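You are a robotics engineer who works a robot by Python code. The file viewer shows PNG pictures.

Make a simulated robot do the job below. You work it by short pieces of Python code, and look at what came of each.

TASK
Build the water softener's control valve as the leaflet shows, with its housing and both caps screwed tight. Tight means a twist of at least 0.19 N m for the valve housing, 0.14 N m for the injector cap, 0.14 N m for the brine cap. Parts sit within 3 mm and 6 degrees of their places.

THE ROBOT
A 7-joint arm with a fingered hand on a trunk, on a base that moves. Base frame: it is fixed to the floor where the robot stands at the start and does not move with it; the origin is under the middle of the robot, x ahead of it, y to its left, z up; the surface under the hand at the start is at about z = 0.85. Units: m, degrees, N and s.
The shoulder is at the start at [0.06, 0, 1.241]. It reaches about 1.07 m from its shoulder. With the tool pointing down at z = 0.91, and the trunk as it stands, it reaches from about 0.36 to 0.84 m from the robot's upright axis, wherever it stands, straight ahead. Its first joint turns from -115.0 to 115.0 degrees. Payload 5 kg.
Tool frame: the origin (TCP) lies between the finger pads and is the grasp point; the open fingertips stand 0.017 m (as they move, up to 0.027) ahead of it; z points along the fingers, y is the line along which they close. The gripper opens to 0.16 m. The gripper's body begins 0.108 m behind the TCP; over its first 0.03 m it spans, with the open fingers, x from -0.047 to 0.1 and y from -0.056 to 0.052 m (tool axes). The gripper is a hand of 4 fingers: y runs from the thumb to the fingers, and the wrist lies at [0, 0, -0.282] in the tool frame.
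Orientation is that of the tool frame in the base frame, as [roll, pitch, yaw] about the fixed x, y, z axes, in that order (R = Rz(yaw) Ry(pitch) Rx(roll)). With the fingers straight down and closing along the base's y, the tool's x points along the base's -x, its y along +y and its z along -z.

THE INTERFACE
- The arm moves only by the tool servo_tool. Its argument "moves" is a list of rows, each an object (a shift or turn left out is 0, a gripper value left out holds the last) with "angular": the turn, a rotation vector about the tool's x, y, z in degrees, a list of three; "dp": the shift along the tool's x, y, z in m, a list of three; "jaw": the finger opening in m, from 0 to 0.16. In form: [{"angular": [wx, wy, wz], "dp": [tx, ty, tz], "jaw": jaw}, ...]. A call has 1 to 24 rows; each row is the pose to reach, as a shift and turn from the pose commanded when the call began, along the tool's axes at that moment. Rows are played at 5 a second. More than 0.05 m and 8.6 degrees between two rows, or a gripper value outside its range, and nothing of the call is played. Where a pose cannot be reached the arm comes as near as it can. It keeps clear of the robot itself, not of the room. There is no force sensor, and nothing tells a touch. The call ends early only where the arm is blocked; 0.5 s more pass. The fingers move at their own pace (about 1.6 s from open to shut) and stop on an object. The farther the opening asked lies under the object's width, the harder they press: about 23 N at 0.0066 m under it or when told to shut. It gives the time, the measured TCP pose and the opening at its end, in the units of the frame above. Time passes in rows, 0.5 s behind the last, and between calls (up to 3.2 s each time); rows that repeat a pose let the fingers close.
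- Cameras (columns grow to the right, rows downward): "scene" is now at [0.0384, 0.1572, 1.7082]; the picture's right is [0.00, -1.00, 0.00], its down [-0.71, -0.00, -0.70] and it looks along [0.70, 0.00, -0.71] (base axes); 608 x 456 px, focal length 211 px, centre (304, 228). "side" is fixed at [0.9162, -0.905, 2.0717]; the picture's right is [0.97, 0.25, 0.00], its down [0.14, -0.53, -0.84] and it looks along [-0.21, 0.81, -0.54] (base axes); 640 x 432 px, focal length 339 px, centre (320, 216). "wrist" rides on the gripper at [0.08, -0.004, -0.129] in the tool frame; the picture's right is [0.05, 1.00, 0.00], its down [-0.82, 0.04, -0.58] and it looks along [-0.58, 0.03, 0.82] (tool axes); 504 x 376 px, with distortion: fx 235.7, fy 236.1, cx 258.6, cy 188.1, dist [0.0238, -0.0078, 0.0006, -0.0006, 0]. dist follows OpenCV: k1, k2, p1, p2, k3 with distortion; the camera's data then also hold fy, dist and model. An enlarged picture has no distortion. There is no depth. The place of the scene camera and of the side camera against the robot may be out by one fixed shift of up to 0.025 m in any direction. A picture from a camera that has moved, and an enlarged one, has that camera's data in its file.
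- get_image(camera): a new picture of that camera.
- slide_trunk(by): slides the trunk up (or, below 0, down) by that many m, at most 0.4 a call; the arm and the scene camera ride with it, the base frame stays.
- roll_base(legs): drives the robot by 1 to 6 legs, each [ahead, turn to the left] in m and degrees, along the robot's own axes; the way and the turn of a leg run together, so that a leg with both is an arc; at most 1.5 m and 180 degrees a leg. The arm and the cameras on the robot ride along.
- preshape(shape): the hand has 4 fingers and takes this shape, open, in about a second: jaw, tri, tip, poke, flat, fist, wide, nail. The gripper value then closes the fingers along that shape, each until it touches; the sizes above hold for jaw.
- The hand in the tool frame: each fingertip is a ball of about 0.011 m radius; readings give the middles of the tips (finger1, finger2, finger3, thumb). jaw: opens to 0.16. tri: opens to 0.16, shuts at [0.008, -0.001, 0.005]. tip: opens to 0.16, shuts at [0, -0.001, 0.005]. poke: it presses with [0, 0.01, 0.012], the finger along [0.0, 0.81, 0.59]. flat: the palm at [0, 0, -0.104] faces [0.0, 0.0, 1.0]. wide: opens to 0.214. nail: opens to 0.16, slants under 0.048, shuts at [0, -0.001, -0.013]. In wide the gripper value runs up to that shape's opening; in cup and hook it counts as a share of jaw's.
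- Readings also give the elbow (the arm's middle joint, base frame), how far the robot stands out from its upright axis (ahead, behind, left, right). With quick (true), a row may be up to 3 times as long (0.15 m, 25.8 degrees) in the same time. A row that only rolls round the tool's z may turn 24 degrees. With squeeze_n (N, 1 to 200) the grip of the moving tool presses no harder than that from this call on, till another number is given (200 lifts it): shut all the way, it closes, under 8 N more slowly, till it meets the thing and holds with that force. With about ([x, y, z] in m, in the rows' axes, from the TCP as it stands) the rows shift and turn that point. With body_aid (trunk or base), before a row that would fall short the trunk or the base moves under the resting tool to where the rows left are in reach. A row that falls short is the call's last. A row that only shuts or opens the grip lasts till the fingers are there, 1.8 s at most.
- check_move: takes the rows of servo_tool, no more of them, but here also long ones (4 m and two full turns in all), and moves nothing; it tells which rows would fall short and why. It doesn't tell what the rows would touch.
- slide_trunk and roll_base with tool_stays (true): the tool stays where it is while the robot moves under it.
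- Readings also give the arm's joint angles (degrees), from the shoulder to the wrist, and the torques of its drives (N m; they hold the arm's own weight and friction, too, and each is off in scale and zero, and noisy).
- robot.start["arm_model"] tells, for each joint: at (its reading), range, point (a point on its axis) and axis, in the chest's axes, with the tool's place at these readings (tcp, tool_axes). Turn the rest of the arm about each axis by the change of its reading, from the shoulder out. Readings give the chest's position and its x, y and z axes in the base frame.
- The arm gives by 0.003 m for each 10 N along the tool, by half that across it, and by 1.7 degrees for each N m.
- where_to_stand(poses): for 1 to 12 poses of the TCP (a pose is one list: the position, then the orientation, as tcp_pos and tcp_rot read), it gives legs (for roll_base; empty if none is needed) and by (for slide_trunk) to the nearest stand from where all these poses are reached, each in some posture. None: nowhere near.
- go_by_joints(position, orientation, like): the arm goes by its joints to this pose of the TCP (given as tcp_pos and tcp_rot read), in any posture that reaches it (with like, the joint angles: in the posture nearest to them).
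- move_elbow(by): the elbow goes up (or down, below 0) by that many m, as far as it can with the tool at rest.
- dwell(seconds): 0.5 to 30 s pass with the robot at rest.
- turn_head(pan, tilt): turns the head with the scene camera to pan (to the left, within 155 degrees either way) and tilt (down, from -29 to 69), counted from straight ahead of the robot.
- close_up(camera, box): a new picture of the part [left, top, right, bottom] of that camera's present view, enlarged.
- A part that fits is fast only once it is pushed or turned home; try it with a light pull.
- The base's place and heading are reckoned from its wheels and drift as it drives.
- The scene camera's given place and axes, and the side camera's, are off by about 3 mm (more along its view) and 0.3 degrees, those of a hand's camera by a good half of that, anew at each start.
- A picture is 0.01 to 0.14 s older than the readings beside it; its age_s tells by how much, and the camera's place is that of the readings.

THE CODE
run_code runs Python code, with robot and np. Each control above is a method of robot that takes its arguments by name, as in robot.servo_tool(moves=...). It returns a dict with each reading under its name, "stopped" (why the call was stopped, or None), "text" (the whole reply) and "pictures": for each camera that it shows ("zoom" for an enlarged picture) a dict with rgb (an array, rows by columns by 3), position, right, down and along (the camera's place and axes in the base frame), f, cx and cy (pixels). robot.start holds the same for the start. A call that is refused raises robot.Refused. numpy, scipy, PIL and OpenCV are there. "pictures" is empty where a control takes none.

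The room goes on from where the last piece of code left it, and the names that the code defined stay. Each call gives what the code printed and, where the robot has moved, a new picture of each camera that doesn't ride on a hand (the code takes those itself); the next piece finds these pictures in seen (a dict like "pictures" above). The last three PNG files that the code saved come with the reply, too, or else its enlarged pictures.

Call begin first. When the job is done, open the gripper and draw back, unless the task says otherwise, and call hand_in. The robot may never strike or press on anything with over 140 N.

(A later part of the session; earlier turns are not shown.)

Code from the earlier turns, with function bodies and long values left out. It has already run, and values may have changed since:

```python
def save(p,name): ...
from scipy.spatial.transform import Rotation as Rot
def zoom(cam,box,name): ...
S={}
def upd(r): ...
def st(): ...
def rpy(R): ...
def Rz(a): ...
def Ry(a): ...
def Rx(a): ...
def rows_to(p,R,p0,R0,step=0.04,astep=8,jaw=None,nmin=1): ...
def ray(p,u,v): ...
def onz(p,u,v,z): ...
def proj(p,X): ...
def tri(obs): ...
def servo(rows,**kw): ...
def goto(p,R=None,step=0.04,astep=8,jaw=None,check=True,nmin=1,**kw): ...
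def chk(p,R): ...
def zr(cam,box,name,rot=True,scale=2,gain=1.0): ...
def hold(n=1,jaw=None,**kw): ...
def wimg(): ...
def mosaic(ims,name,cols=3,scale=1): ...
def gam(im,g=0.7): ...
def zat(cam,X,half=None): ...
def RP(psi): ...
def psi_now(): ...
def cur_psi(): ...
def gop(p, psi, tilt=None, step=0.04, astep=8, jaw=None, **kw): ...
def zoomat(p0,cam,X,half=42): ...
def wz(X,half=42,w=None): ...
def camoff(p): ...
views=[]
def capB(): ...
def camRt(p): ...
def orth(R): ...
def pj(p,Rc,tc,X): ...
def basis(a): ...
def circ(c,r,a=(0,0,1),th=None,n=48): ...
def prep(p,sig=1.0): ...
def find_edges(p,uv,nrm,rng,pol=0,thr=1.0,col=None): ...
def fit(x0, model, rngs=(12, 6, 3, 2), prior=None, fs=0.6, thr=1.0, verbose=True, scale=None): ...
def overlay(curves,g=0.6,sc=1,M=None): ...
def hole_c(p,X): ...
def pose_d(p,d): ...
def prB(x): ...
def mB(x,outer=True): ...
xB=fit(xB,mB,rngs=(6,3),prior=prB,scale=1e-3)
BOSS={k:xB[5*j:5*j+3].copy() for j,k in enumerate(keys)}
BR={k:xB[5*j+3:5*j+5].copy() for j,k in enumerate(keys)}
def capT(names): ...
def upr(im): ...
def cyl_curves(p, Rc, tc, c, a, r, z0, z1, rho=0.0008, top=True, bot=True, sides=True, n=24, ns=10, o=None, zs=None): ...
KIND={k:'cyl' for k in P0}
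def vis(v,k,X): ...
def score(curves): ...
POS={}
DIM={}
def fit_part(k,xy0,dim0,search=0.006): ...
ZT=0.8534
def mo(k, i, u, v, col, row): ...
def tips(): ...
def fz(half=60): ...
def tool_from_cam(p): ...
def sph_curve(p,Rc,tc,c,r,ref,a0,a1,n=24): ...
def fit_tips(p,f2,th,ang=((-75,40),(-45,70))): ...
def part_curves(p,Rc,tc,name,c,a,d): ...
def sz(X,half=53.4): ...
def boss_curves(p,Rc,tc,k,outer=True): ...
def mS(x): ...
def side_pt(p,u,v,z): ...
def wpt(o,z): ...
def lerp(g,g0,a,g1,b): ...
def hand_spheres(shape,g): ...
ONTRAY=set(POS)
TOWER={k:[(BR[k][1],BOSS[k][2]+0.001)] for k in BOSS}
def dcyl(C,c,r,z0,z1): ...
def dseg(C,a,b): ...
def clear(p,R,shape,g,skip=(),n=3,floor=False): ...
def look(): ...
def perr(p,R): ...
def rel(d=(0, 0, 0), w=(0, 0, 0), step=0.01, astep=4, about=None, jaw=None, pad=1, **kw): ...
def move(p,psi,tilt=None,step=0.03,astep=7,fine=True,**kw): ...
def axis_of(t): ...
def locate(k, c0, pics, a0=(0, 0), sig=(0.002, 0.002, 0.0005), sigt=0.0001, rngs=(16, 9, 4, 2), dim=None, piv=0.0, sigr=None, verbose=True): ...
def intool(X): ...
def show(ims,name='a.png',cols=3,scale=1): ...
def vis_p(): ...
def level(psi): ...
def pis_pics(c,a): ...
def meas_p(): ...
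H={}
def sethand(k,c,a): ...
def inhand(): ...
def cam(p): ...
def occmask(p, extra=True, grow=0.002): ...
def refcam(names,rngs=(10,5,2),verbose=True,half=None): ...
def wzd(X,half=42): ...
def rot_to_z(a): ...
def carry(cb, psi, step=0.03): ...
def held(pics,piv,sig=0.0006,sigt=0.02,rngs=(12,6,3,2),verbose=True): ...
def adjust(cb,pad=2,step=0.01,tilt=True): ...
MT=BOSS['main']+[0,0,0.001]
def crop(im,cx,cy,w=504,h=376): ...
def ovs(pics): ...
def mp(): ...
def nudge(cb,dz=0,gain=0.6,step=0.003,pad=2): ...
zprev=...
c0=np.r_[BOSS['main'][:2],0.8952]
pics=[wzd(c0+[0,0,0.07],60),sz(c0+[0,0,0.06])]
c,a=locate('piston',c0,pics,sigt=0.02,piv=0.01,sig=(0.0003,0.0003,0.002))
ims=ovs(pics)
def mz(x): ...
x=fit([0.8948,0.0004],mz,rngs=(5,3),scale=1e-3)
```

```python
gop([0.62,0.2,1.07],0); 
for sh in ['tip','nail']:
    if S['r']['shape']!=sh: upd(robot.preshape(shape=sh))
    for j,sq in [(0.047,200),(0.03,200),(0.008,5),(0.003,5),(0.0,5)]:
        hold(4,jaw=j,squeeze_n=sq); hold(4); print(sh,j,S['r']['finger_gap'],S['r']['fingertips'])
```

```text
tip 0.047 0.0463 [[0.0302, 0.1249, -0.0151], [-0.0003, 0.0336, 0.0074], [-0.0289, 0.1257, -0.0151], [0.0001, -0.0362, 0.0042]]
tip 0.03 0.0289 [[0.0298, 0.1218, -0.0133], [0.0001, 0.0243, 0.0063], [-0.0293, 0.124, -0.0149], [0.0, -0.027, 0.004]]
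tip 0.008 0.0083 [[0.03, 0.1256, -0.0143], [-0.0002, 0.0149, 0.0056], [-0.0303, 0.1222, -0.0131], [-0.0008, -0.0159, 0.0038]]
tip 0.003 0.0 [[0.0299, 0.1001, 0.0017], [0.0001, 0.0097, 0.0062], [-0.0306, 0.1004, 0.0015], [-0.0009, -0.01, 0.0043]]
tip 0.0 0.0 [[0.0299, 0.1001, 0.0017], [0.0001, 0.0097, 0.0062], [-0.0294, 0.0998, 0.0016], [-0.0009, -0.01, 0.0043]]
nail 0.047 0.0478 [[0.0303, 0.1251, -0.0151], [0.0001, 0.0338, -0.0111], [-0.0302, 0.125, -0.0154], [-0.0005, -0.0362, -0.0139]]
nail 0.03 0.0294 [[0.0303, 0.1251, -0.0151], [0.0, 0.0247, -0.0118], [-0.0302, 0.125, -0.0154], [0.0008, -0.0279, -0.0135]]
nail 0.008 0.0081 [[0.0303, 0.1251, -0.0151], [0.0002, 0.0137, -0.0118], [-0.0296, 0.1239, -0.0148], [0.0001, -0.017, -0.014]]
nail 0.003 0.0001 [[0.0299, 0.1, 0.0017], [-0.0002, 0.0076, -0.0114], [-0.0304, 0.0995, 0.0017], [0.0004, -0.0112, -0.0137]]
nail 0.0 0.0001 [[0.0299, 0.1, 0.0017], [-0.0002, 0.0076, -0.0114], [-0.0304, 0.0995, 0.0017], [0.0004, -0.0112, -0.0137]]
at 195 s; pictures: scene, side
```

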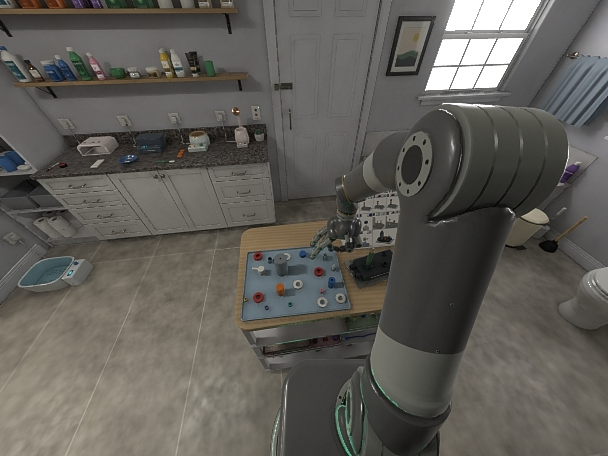

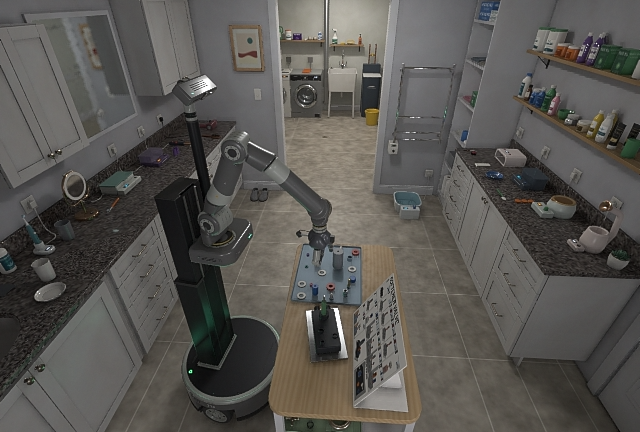

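```python
upd(robot.preshape(shape='tip')); hold(2,jaw=0.06,squeeze_n=200)
_hs=hand_spheres
def hand_all(shape,g):
    Hs,lab=_hs(shape,g)
    if shape in('tip','nail','tri'):
        ex=[]
        for n,x in ((('f1',30),('f3',-30)) if shape!='tri' else (('f3',-30),)):
            for c in ([(94,4.5,11.5),(90,-22,12),(74,-66,13.5)],[(110,-3,11.5),(101,-29,12),(78,-70,13.5)]):
                c=np.array(c,float)
                for i in range(2):
                    for s in np.linspace(0,1,6)[:-1]:
                        q=c[i]*(1-s)+c[i+1]*s; ex.append([x,q[0],q[1],q[2]]); lab=lab+[n+'in']
        Hs=np.vstack([Hs,np.array(ex)/1000])
    return Hs,lab
def clr(p,R,shape,gs,skip=(),n=2,**kw):
    global hand_spheres
    hand_spheres=hand_all
    try: res=sorted(sum([clear(np.array(p),R,shape,g,skip,n=4,**kw) for g in gs],[]))
    finally: hand_spheres=_hs
    out=[]
    for r_ in res:
        if r_[1] not in [o[1] for o in out]: out.append(r_)
    return out[:n]
def table(k,z,gs,shape='tip',rng=range(-270,91,15),top=6,skip=None):
    res=[(psi,clr(np.r_[POS[k][:2],z],RP(psi),shape,gs,skip=skip or [k])) for psi in rng]
    print(k,' | '.join('%d: %s'%(p,' '.join('%d %s/%s'%c for c in cc[:1])) for p,cc in res if cc[0][0]>=top))
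for k in ['w1','w2','w3','w4','red1','red2','red3']: table(k,ZT+0.0175,[0.056,0.038],top=4)
```

```text
w1 -105: 8 red3/f3in | -90: 5 house/f12 | 75: 8 teal/f3in
w2 -210: 9 rim/th0
w3 0: 7 w4/th0 | 30: 7 rim/f1in
w4 
red1 -120: 4 house/f30
red2 
red3
at 199 s; pictures: scene, side
```

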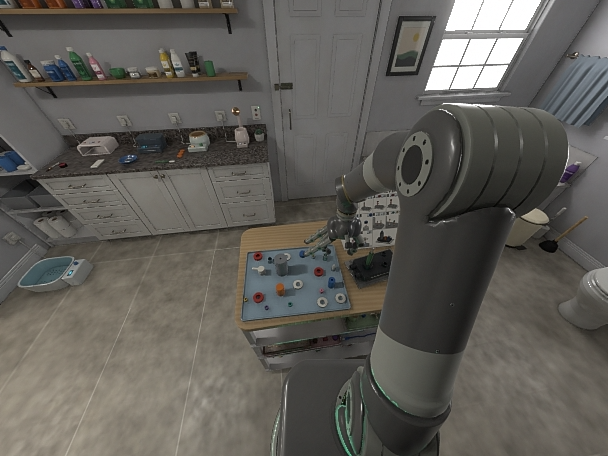

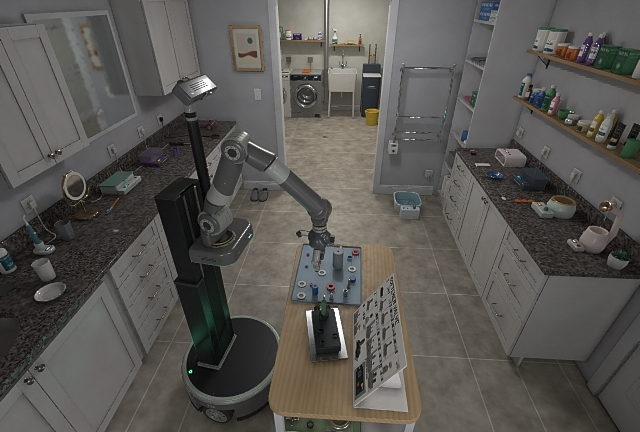

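```python
def best(k,z,gs,shape='tip',idle=True,top=3,skip=None):
    res=[]
    for psi in range(-270,90,5):
        if idle: c=clr(np.r_[POS[k][:2],z],RP(psi),shape,gs,skip=skip or [k])[0]
        else: c=min(clear(np.r_[POS[k][:2],z],RP(psi),shape,g,skip=skip or [k])[0] for g in gs)
        res.append((psi,c))
    v=np.array([c[0] for _,c in res]); pk=[i for i in range(len(v)) if v[i]>=v[i-1] and v[i]>v[(i+1)%len(v)] and v[i]>=top]
    print(k,shape,'idle-in' if idle else 'idle-out',' | '.join('%d: %d %s/%s'%((res[i][0],)+res[i][1]) for i in pk))
for k in ['w1','w2','w3','w4','red1','red2','red3']:
    z=ZT+(0.0175 if k[0]=='w' else 0.018)
    best(k,z,[0.054,0.038]); best(k,z,[0.054,0.038],idle=False); best(k,z,[0.054,0.038],'jaw',idle=False)
```

```text
w1 tip idle-in -250: 8 house/th2 | -100: 15 knob/f10 | 75: 8 teal/f3in
w1 tip idle-out -260: 12 rim/f30 | -180: 7 orange/th1 | -100: 15 knob/f10 | 70: 12 rim/f10
w1 jaw idle-out -265: 15 teal/f31 | -255: 14 house/th2 | -185: 13 orange/th1 | -105: 18 red3/f31
w2 tip idle-in -210: 10 rim/th0 | -25: 4 red2/f1in
w2 tip idle-out -205: 12 rim/th0 | -140: 8 sockpiston/th1 | -30: 9 rim/f21 | -5: 5 red2/f10
w2 jaw idle-out 
w3 tip idle-in 0: 8 w4/th0 | 35: 10 rim/f3in
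w3 tip idle-out -195: 12 rim/f20 | -145: 6 bluecap/f11 | -10: 11 teal/f10 | 35: 10 w4/th0
w3 jaw idle-out -160: 3 bluecap/f11 | -5: 6 rim/f10
w4 tip idle-in 
w4 tip idle-out 
w4 jaw idle-out 
red1 tip idle-in -120: 4 house/f30 | -10: 3 rim/f3in
red1 tip idle-out -270: 22 rim/f21 | -200: 7 pur/f20 | -120: 4 house/f30 | -20: 7 pur/th0 | 65: 22 rim/f21
red1 jaw idle-out -95: 25 pur/th0
red2 tip idle-in -145: 3 rim/f20 | 30: 3 rim/f20
red2 tip idle-out -145: 3 rim/f20 | 30: 3 rim/f20
red2 jaw idle-out 
red3 tip idle-in -20: 5 house/f10 | -5: 4 throat/th1
red3 tip idle-out -270: 11 brass/th1 | -195: 11 rim/f30 | -135: 12 throat/f21 | -95: 4 brass/f11 | -80: 4 brass/f21 | -20: 5 house/f10 | -5: 4 throat/th1 | 45: 11 throat/th1
red3 jaw idle-out -15: 12 throat/th1 | 45: 11 throat/th1 | 80: 5 screen/th1
at 199 s; pictures: none, as the robot has not moved
```

```python
UP=np.array([0,0,1.])
def ppics(k,c,a=UP):
    d=DIM[k]; h=d[3] if KIND[k]=='pin' else d[1]; X=c+a*h/2; D=np.linalg.norm(X-S['w']['position'])
    half=max(42,236/D*(d[0]*1.0+h*0.33+0.003)*1.36)
    return [wzd(X,min(half,130))]
def onTray(k,rngs=(14,7,3,2),verbose=False,sigt=1e-4):
    # refine the hand's place by the part itself
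    pics=ppics(k,POS[k])
    for p in pics: p['occ']=occmask(p,False,0.0)
    c,a=locate(k,POS[k],pics,sig=(0.0015,0.0015,0.0006),sigt=sigt,rngs=rngs,verbose=verbose,sigr=1e-5)
    return c,a,pics
def approach(k,psi,zt,op,hover=0.03,transit=1.04,xo=0.0):
    hold(1,jaw=op,squeeze_n=200)
    if S['p'][2]<transit-0.005: move(np.r_[S['p'][:2],transit],cur_psi(),fine=False)
    move(np.r_[POS[k][:2],max(transit,S['p'][2]-0.03)],psi,fine=False)
    move(np.r_[POS[k][:2],ZT+zt+hover],psi,fine=False,step=0.02)
    c,a,pics=onTray(k); print('hover',np.round(intool(c)*1000,1),np.round(S['q'],2))
    rel(c+[0,0,zt+0.006]-S['p']-xo*S['R'][:,0],level(psi),step=0.008,pad=2)
    return centre(k,psi,zt,xo)
def centre(k,psi,zt,xo=0.0,tol=0.0004,n=4):
    for i in range(n):
        c,a,pics=onTray(k); e=c+[0,0,zt]-S['p']-xo*S['R'][:,0]
        print(' e',np.round(e*1000,2),'lev',np.round(level(psi),2),'q',np.round(S['q'],2),'tq',S['r']['joint torques'][1],S['r']['joint torques'][3])
        if np.linalg.norm(e[:2])<tol and abs(e[2])<0.0005 or i==n-1: break
        g=np.array([0.65,0.65,0.85]); rel(e*g,step=0.003,pad=2)
    return c,a,pics
c,a,pics=approach('w1',-100,0.018,0.054)
print(tips()); show(ovs(pics)+[upr(gam(S['w']['rgb'])),crop(gam(sz(POS['w1'])['rgb']),320,216)])
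```

```text
at [0.5905 0.3596 1.0416] err [ 3.2  1.2 -1.6] [ 0.09  0.02 -0.3 ] q [-25.2, 22.0, -5.7, 115.4, -9.9, 49.7, 16.4]
at [0.596  0.3594 0.902 ] err [-2.3  1.3 -0.6] [-0.24 -0.26 -0.02] q [-22.9, 38.6, -3.4, 115.1, -2.5, 30.8, 19.6]
numpy/_core/fromnumeric.py:3860: RuntimeWarning: Mean of empty slice.
  return _methods._mean(a, axis=axis, dtype=dtype,
numpy/_core/_methods.py:144: RuntimeWarning: invalid value encountered in scalar divide
  ret = ret.dtype.type(ret / rcount)
code15:64: RuntimeWarning: Mean of empty slice.
  S['M']=M; S['sd']=sd; S['q']=(len(r)/tot,np.median(abs(r)),(abs(r)<1).mean())
hover [ 0.8 -2.3 48.6] [ 0. nan nan]
 e [ 0.71 -0.71 -8.39] lev [-0.11 -0.27  0.08] q [0.01 0.01 1.  ] tq -24.15 -7.98
 e [ 1.31 -1.28 -7.18] lev [-0.46 -1.11  0.06] q [ 0. nan nan] tq -16.51 -4.81
 e [-0.21 -0.52 -7.42] lev [-0.69 -2.09  0.17] q [0.01 0.03 1.  ] tq -8.55 -0.45
 e [-2.06 -0.97 -5.28] lev [-0.91 -2.99 -0.02] q [0.02 0.21 1.  ] tq -1.22 2.02
gap 0.0553 f2 [0.0004 0.0368 0.0054] th [ 0.0003 -0.0418  0.0036] idle [0.1239 0.1255]
at 211 s; pictures: scene, side, a.png
```

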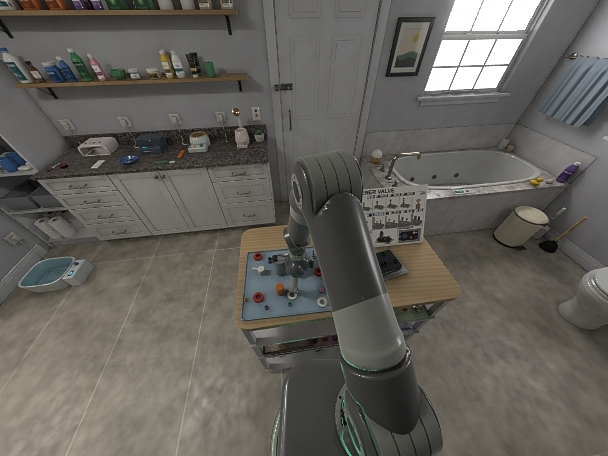

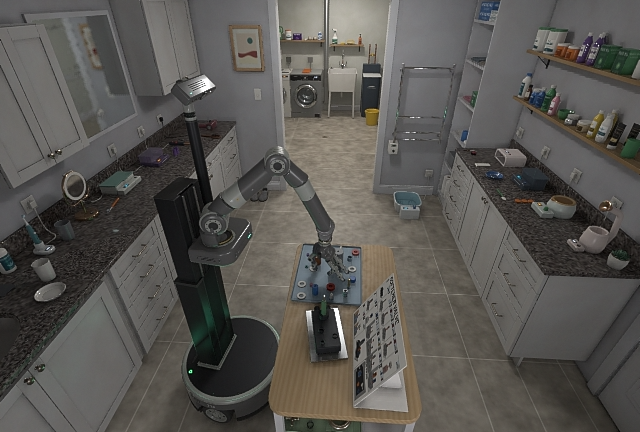

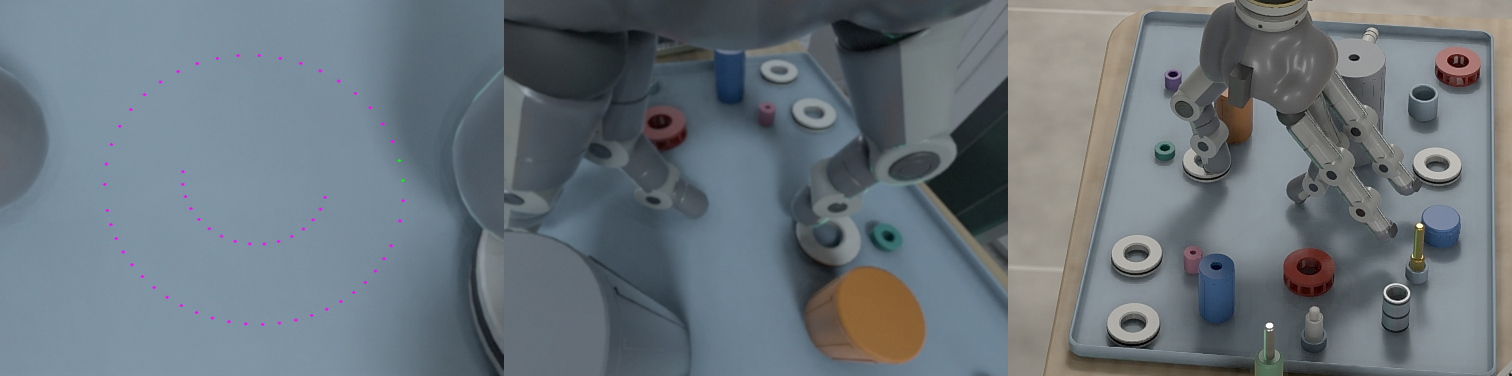

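```python
rel([0,0,0.02],step=0.004); print(S['r']['joint torques']); rel([0,0,0.06],step=0.01); print(S['p'],level(-100))
import os,glob
fs=sorted(glob.glob('*.png'),key=os.path.getmtime); print(len(fs),fs[-60:])
```

```text
[-0.69, -23.48, 1.17, -6.56, -0.3, -0.03, 0.24]
[0.5934 0.3598 0.9382] [-0.1441  0.0834  0.0008]
3 ['b.png', 'c.png', 'a.png']
at 214 s; pictures: scene, side
```

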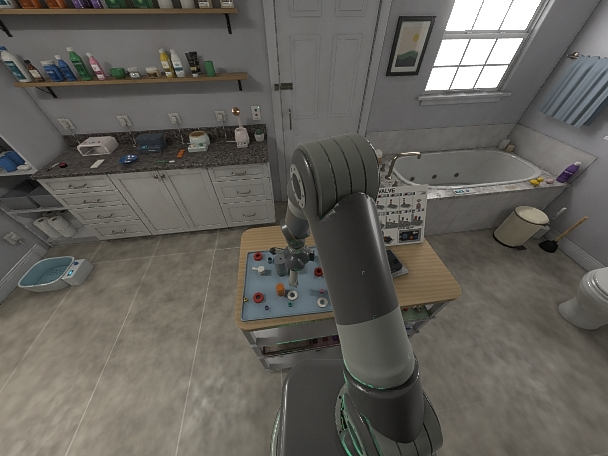

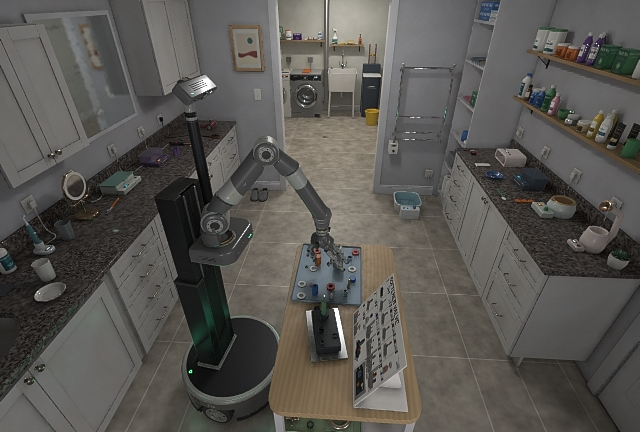

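```python
rel([0,0,0.10],step=0.02)
w=S['w']; ims=[upr(gam(w['rgb']))]
move([0.55,0.40,1.15],-100,fine=False)
def survey(name='b.png'):
    p=sz([0.62,0.38,0.87]); Rc,tc=cam(p)
    cv=sum([part_curves(p,Rc,tc,k,POS[k],UP,DIM[k]) for k in ONTRAY],[])
    mosaic(overlay(cv,sc=2),name,1); return p
S['pin_z0']=0.012
pt2=survey()
show(ims+[upr(gam(S['w']['rgb']))],cols=2,scale=1.5)
```

```text
at [0.5497 0.4005 1.1501] err [ 0.3 -0.5 -0.1] [-0.17  0.17  0.05] q [-30.9, 10.1, -4.3, 113.4, -17.1, 66.1, 20.1]
at 217 s; pictures: scene, side, b.png, a.png
```

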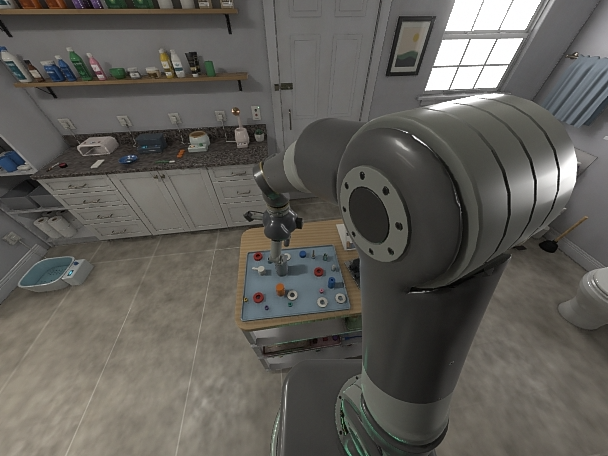

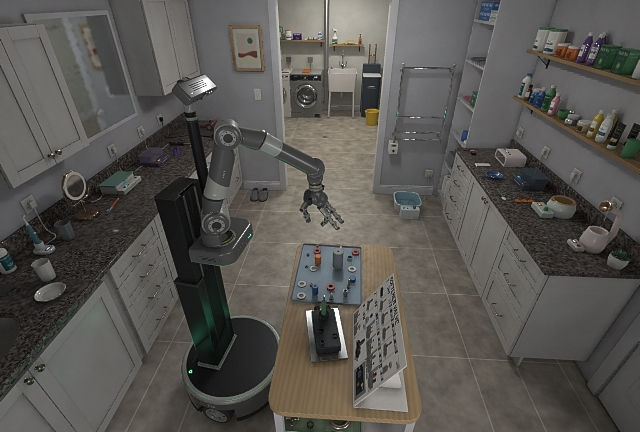

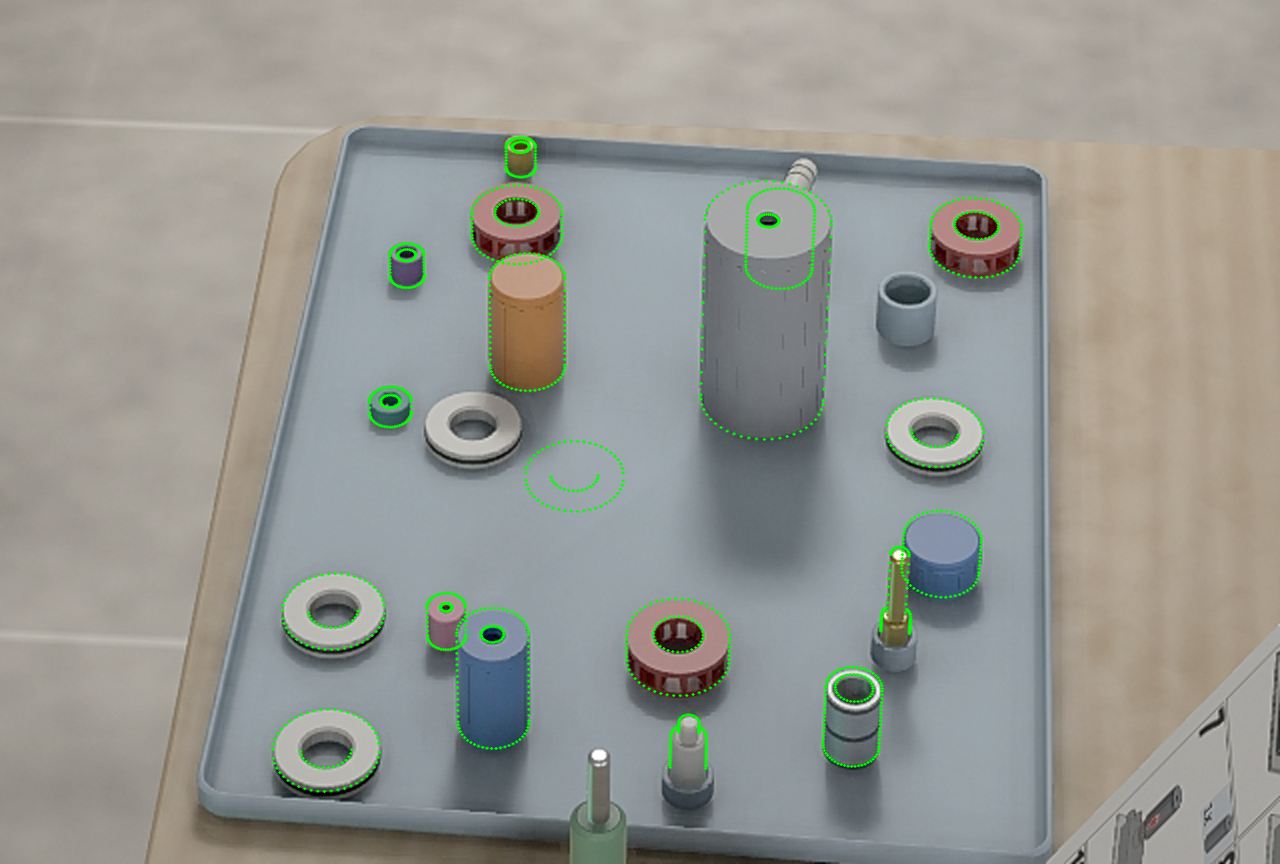

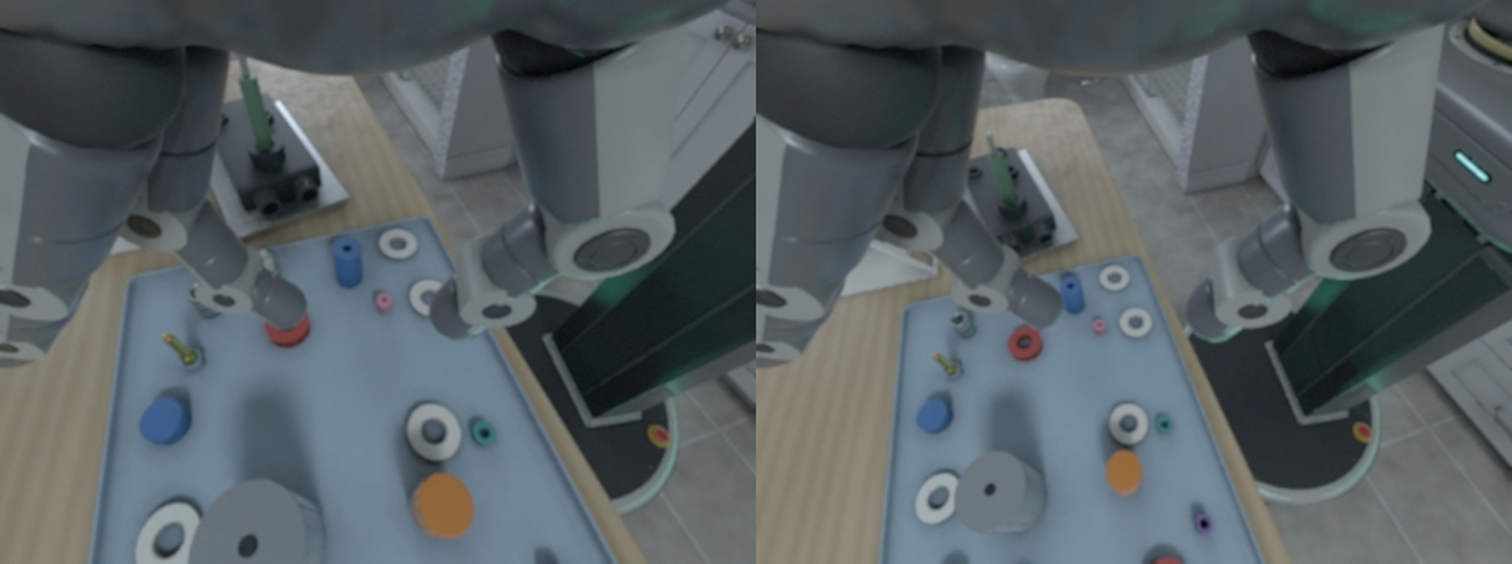

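```python
AM=robot.start['arm_model']
def fk(q):
    Rr=np.eye(3); t=np.zeros(3); pts=[];axs=[]
    for j in range(7):
        p0=np.array(AM['point'][j]); a0=np.array(AM['axis'][j]); a0=a0/np.linalg.norm(a0)
        pts.append(Rr@p0+t); axs.append(Rr@a0)
        Rj=Rot.from_rotvec(a0*np.radians(q[j]-AM['at'][j])).as_matrix()
        t=Rr@(p0-Rj@p0)+t; Rr=Rr@Rj
    return Rr@np.array(AM['tcp'])+t,np.array(pts),np.array(axs)
def tq(): return np.array(S['r']['joint torques'],float)
def tare(n=3):
    T=[tq()]
    for i in range(n-1): T.append(np.array(robot.get_image(camera='wrist').get('joint torques',T[0]),float))
    S['tq0']=np.mean(T,0)
def force():
    p,pts,axs=fk(S['r']['joint angles']); C=np.array(S['r']['chest axes']).T
    J=np.cross(axs,p-pts)@C.T; wgt=1/np.array([.3,.45,.3,.3,.08,.12,.06])
    F=np.linalg.lstsq(J*wgt[:,None],-(tq()-S['tq0'])*wgt,rcond=None)[0]
    return F   # force of the world on the hand
class Stop(Exception): pass
def good(th=0.3,inl=0.6):
    if not(S['q'][0]>=th and S['q'][2]>=inl): raise Stop('poor fit %s'%(np.round(S['q'],2),))
def centre(k,psi,zt,xo=0.0,tol=0.0004,n=4):
    for i in range(n):
        c,a,pics=onTray(k); S['pics']=pics; e=c+[0,0,zt]-S['p']-xo*S['R'][:,0]; F=force()
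        print(' e',np.round(e*1000,2),'lev',np.round(level(psi),2),'q',np.round(S['q'],2),'F',np.round(F,1))
        good()
        if np.linalg.norm(F)>5: raise Stop('contact')
        if np.linalg.norm(e[:2])<tol and abs(e[2])<0.0005 or i==n-1: break
        rel(e*np.array([0.65,0.65,0.85]),step=0.003,pad=2)
    return c,a,pics
def approach(k,psi,zt,op,hover=0.03,transit=1.04,xo=0.0):
    hold(1,jaw=op,squeeze_n=200); look()
    if S['p'][2]<transit-0.005: move(np.r_[S['p'][:2],transit],cur_psi(),fine=False)
    move(np.r_[POS[k][:2],max(transit,S['p'][2]-0.03)],psi,fine=False)
    c,a,pics=onTray(k); S['pics']=pics; print('high',np.round((c-POS[k])*1000,1),np.round(S['q'],2)); good(0.25,0.5)
    move(np.r_[POS[k][:2],ZT+zt+hover],psi,fine=False,step=0.015)
    c,a,pics=onTray(k); S['pics']=pics; print('hover',np.round((c-POS[k])*1000,1),np.round(S['q'],2)); good()
    if np.linalg.norm(c-POS[k])>0.004: raise Stop('moved')
    rel(c+[0,0,zt+0.005]-S['p']-xo*S['R'][:,0],level(psi),step=0.006,pad=2); tare()
    return centre(k,psi,zt,xo)
r=robot.get_image(camera='wrist'); print(r.keys())
c0=side_pt(pt2,473/2,423/2,ZT+0.008); c0[2]=ZT; print(c0)
pics=[wzd(c0),pt2]; c,a=locate('w1',c0,pics,sig=(0.003,0.003,0.0003)); POS['w1']=np.r_[c[:2],ZT]
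show(ovs(pics[:1]))
best('w1',ZT+0.0175,[0.054,0.038]); best('w1',ZT+0.0175,[0.054,0.038],idle=False);best('w1',ZT+0.0175,[0.054,0.038],'jaw',idle=False)
```

```text
dict_keys(['stopped', 'text', 'taken', 'pictures'])
[0.5422 0.3816 0.8534]
w1 c [0.543  0.3818 0.8534] tilt [-0.  0.] dr -0.02 q [0.75 0.16 0.92] sd [0.06 0.06 0.16] [0.01 0.01]
w1 tip idle-in -140: 6 teal/th0 | 35: 4 rim/f1in
w1 tip idle-out -240: 5 teal/f20 | -140: 6 teal/th0 | 35: 10 orange/f20
w1 jaw idle-out -140: 6 teal/th0
at 217 s; pictures: a.png
```

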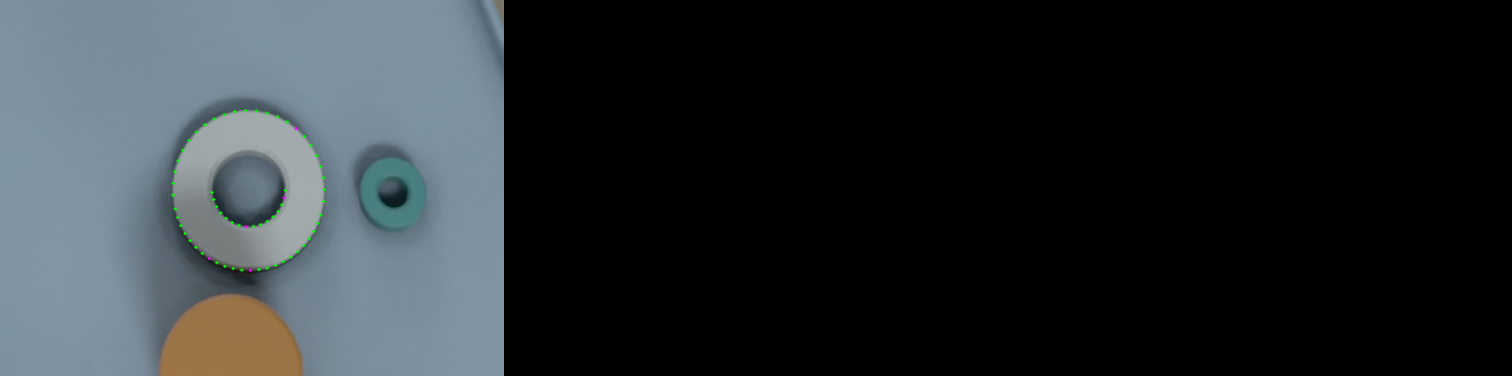

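```python
def tare(n=2):
    T=[tq()]
    for i in range(n-1): T.append(np.array(robot.servo_tool(moves=[{'dp':[0,0,0]}])['joint torques'],float))
    S['tq0']=np.mean(T,0)
def views3(X):
    return [upr(gam(S['w']['rgb'])),crop(gam(sz(X)['rgb']),320,216)]
try:
    c,a,pics=approach('w3',35,0.018,0.054)
except Stop as e: print('STOP',e)
print(tips()); show(ovs(S['pics'])+views3(POS['w3']))
```

```text
at [0.5149 0.2539 1.1198] err [1.4 1.1 0.1] [ 0.13 -0.11  0.07] q [-12.6, 1.3, -2.9, 129.1, -15.5, 58.1, -128.8]
high [-0.8 -0.  -0.6] [0.72 0.22 0.97]
at [0.5178 0.254  0.901 ] err [-1.4  1.   0.4] [ 0.09 -0.12  0.2 ] q [-11.4, 30.9, -1.8, 133.7, -1.5, 17.9, -120.4]
hover [ 0.5 -0.5 -1.2] [0.7  0.27 0.89]
 e [ 0.01 -0.53 -5.07] lev [ 0.25  0.05 -0.25] q [0.68 0.25 0.81] F [ 0.  -0.7  0.6]
 e [-0.03  0.28 -1.43] lev [ 0.16  0.12 -0.24] q [0.7  0.34 0.84] F [ 0.4 -0.7 -0.4]
 e [-0.05  0.13 -1.04] lev [ 0.15  0.14 -0.25] q [0.62 0.22 0.86] F [-0.8 -0.4  4. ]
 e [ 0.14 -0.15 -1.37] lev [ 0.04 -0.04 -0.19] q [0.68 0.27 0.94] F [ 0.  -0.2  6.7]
STOP contact
gap 0.0534 f2 [0.0004 0.0368 0.0054] th [ 0.0008 -0.0395  0.0043] idle [0.1239 0.1255]
at 230 s; pictures: scene, side, a.png
```

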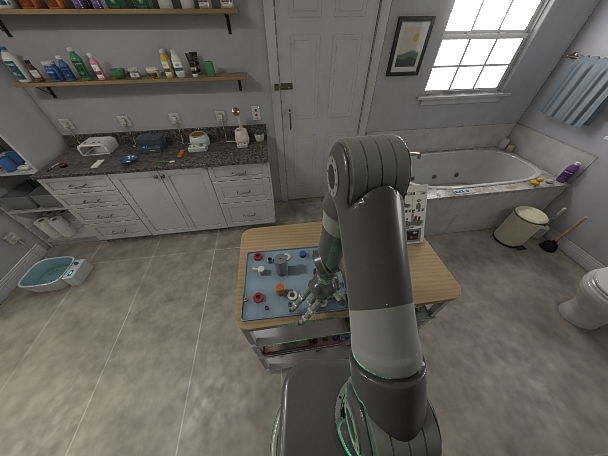

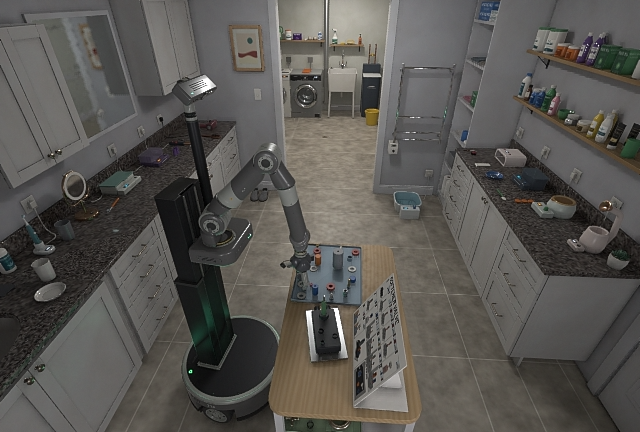

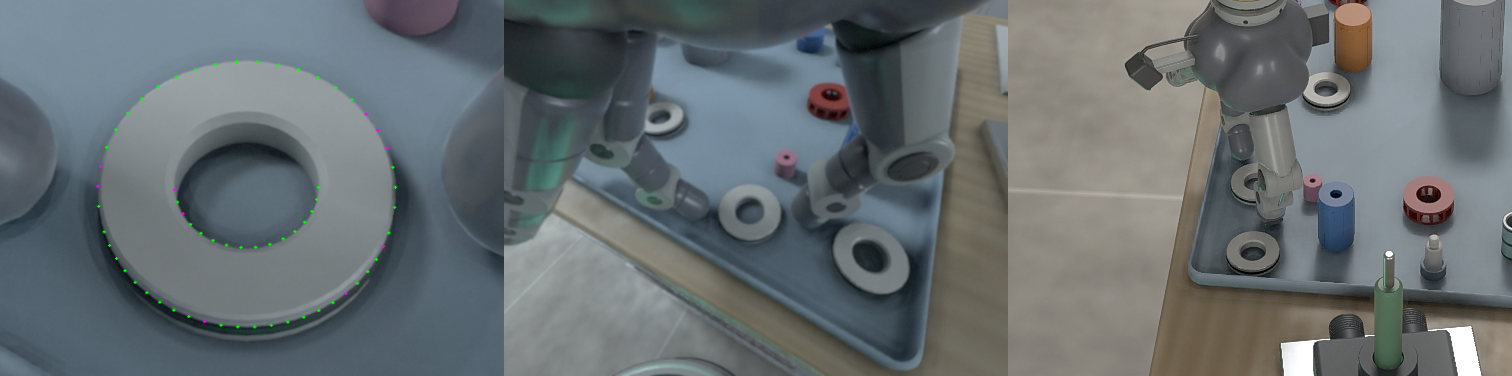

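```python
rel([0,0,0.0014],pad=2); print(force())
hold(2,jaw=0.046); hold(4,jaw=0.030,squeeze_n=5); hold(3); print(tips(),force()); look()
c,a,pics=onTray('w3',verbose=True,sigt=0.03); print(intool(c)); ims=ovs(pics); sethand('w3',c,a)
rel([0,0,0.005],step=0.002,pad=3); print(tips(),force())
c,a=inhand(); pics=ppics('w3',c); c,a=held(pics,0.006,sig=0.0015,sigt=0.05); print(H); ims+=ovs(pics)
show(ims+views3(POS['w3'])[:1])
```

```text
[ 0.5369 -0.904   3.6602]
gap 0.0456 f2 [0.0001 0.0343 0.0062] th [-0.0002 -0.0349  0.0035] idle [0.1246 0.1255] [ 1.5661 -1.2636  4.9567]
w3 c [0.5177 0.2558 0.8529] tilt [-0.06 -0.31] dr -0.00 q [0.69 0.21 0.85] sd [0.15 0.12 0.28] [0.35 0.4 ]
[-0.0009 -0.0014  0.0196]
gap 0.0471 f2 [0.0001 0.0343 0.0062] th [-0.0002 -0.0349  0.0035] idle [0.1246 0.1255] [ 0.0768 -1.2707  1.9658]
w3 c [0.5177 0.2544 0.8524] tilt [ 0.08 -0.43] dr -0.05 q [0.66 0.27 0.89] sd [0.2  0.15 0.46] [0.41 0.42]
{'k': 'w3', 'c': array([-0.0014, -0.0013,  0.0237]), 'a': array([ 0.0026, -0.0098, -0.9999])}
at 244 s; pictures: scene, side, a.png
```

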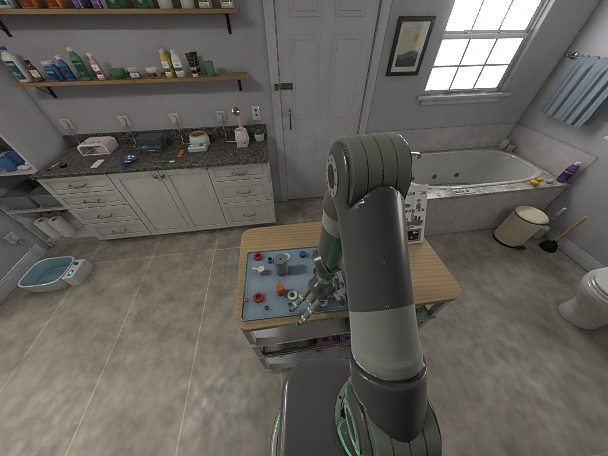

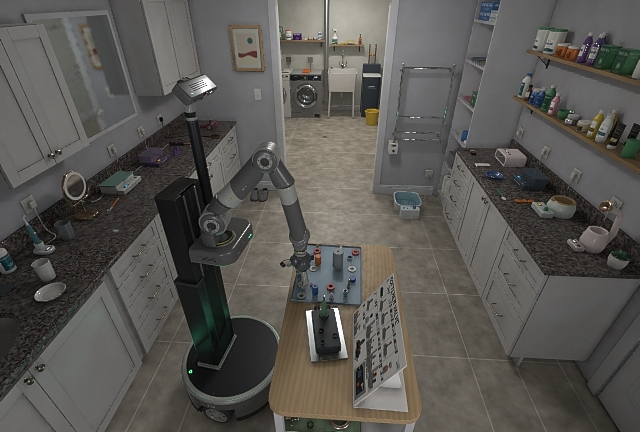

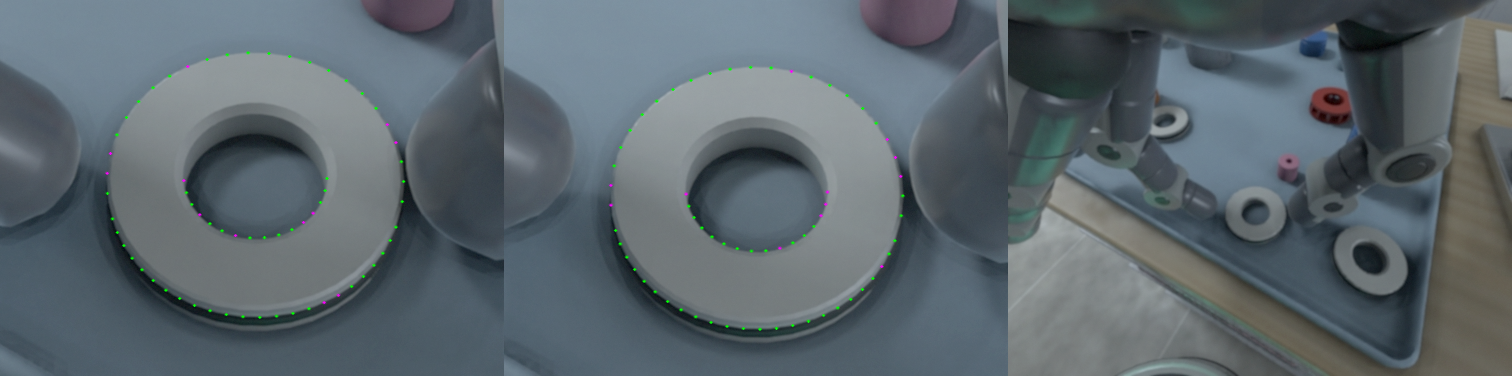

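```python
H.clear(); hold(2,jaw=0.054,squeeze_n=200); rel([0,0,0.03],step=0.006); rel([0,0,0.14],step=0.03)
upd(robot.preshape(shape='nail')); hold(2,jaw=0.047); hold(3); print(tips())
for k in ['w1','w2','w3','w4']:
    best(k,ZT+0.002,[0.047,0.038],'nail',idle=False,top=1); best(k,ZT+0.002,[0.047,0.038],'nail',top=0)
look(); p=fz(100); show([upr(gam(p['rgb']))],scale=2,cols=1)
```

```text
gap 0.0486 f2 [ 0.      0.0346 -0.0115] th [ 0.0004 -0.0352 -0.0125] idle [0.1249 0.1255]
w1 nail idle-out -240: 5 teal/f20 | -140: 6 red3/f10
w1 nail idle-in -140: 6 red3/f10
w2 nail idle-out -205: 2 rim/th1 | -35: 1 rim/f21
w2 nail idle-in -205: 2 rim/th1 | -50: 0 rim/f1in
w3 nail idle-out -190: 5 w4/f21
w3 nail idle-in 
w4 nail idle-out 
w4 nail idle-in
at 254 s; pictures: scene, side, a.png
```

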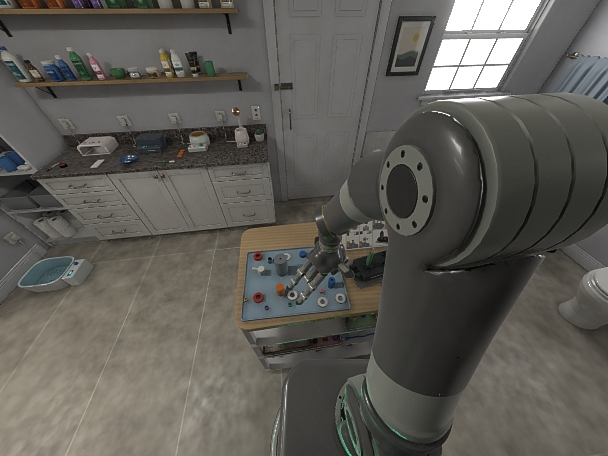

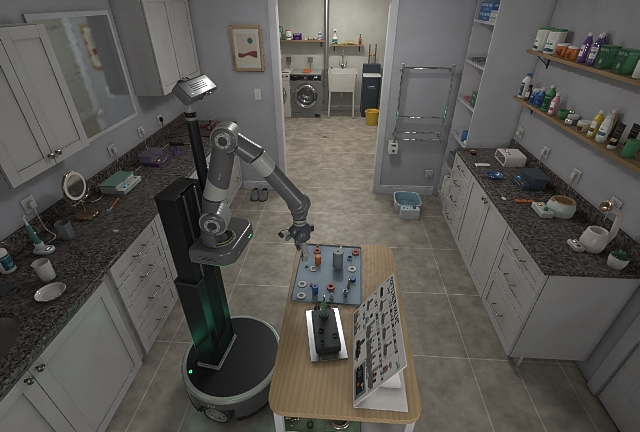

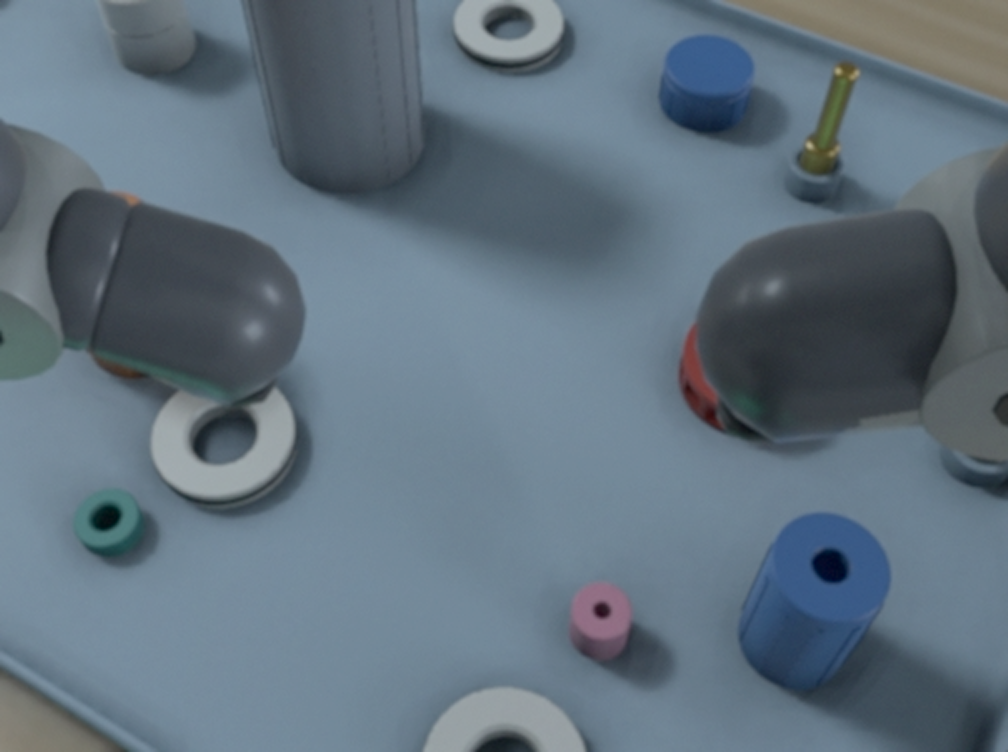

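```python
try:
    c,a,pics=approach('w1',-140,0.005,0.047,hover=0.035)
except Stop as e: print('STOP',e)
print(tips()); show(ovs(S['pics'])+views3(POS['w1']))
```

```text
at [0.5414 0.3834 1.0408] err [ 1.7 -1.6 -0.8] [-0.08  0.05 -0.08] q [-51.9, 20.2, -29.6, 121.9, 2.4, 48.0, 51.9]
high [ 0.1 -1.1 -0.5] [0.76 0.13 1.  ]
at [0.5432 0.3809 0.893 ] err [-0.2  0.9  0.4] [-0.1   0.1  -0.11] q [-40.8, 38.2, -17.5, 122.2, 21.3, 26.9, 45.8]
hover [-0.3 -0.8 -0.2] [0.71 0.16 1.  ]
 e [-0.33  0.2  -4.4 ] lev [-0.09  0.01  0.39] q [0.72 0.21 0.93] F [-0.2  0.1  0.5]
 e [ 0.75  0.11 -0.83] lev [0.08 0.09 0.42] q [0.72 0.16 0.91] F [ 0.4  1.  -0. ]
 e [-0.41 -0.1  -0.71] lev [-0.06  0.06  0.51] q [0.75 0.18 0.97] F [ 0.5  1.2 -0.6]
 e [-0.43 -0.21  0.58] lev [-0.1   0.08  0.44] q [0.75 0.18 0.95] F [ 0.2  0.1 -0.3]
gap 0.0481 f2 [ 0.      0.0346 -0.0115] th [ 0.0004 -0.0352 -0.0125] idle [0.1249 0.1255]
at 268 s; pictures: scene, side, a.png
```

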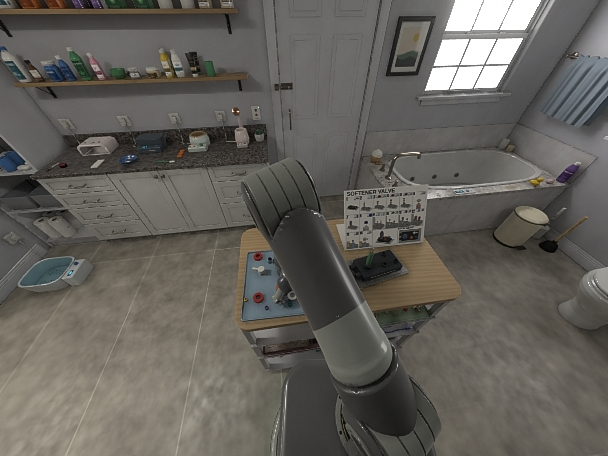

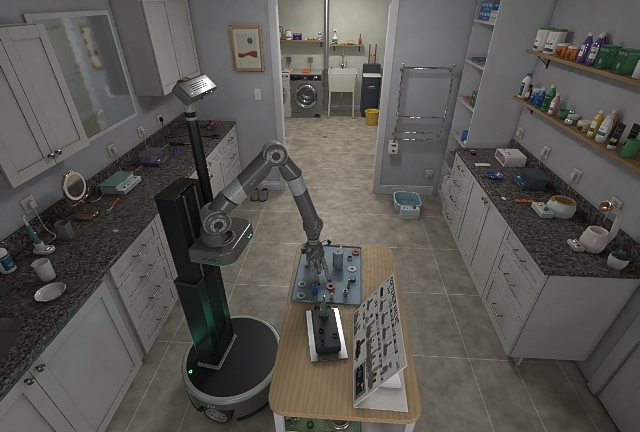

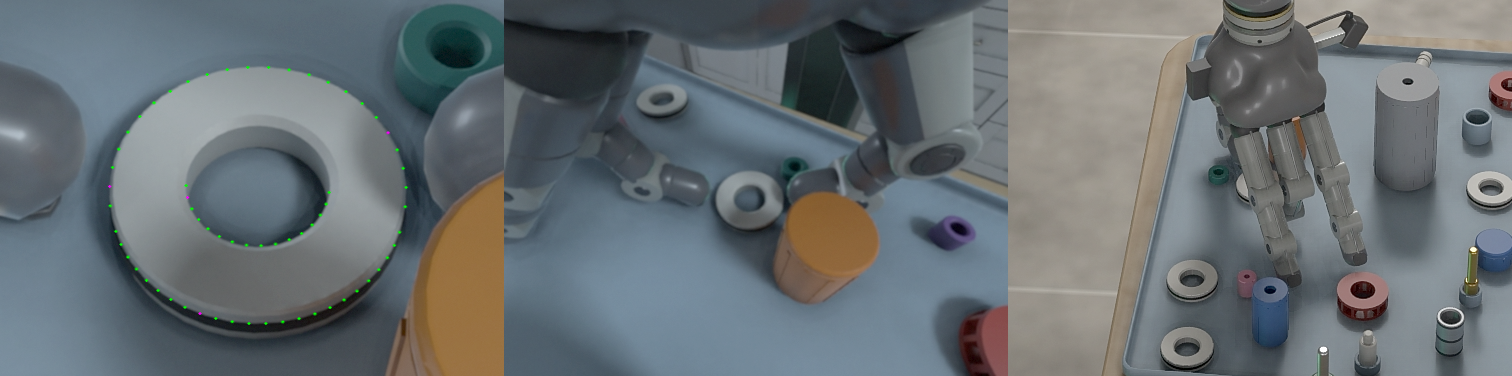

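```python
def touch(k,zmin,dz=0.0007,thr=1.8):
    for i in range(12):
        rel([0,0,-dz],pad=2); F=force(); c,a,pics=onTray(k); S['pics']=pics; t=intool(c)
        print('  tool',np.round(t*1000,2),'F',np.round(F,1))
        if F[2]>thr or t[2]<zmin: break
    return t
tare(3); t=touch('w1',-0.001)
show(ovs(S['pics'])+views3(POS['w1']))
```

```text
tool [-0.54 -0.08  4.52] F [-0.3 -0.9  1.7]
  tool [0.2  0.55 3.29] F [-0.1 -0.8  1. ]
  tool [0.12 0.58 3.39] F [-0.1  0.2  0.7]
  tool [-0.03  0.62  2.33] F [ 0.7  0.  -0.8]
  tool [-0.26 -0.    1.61] F [ 0.2 -0.5  0.8]
  tool [-0.32 -0.17  1.56] F [0.4 0.3 1.4]
  tool [0.34 0.45 0.43] F [ 0.4 -0.8 -0.3]
  tool [ 0.93 -0.27  0.21] F [-0.  -0.5  2.3]
at 274 s; pictures: scene, side, a.png
```

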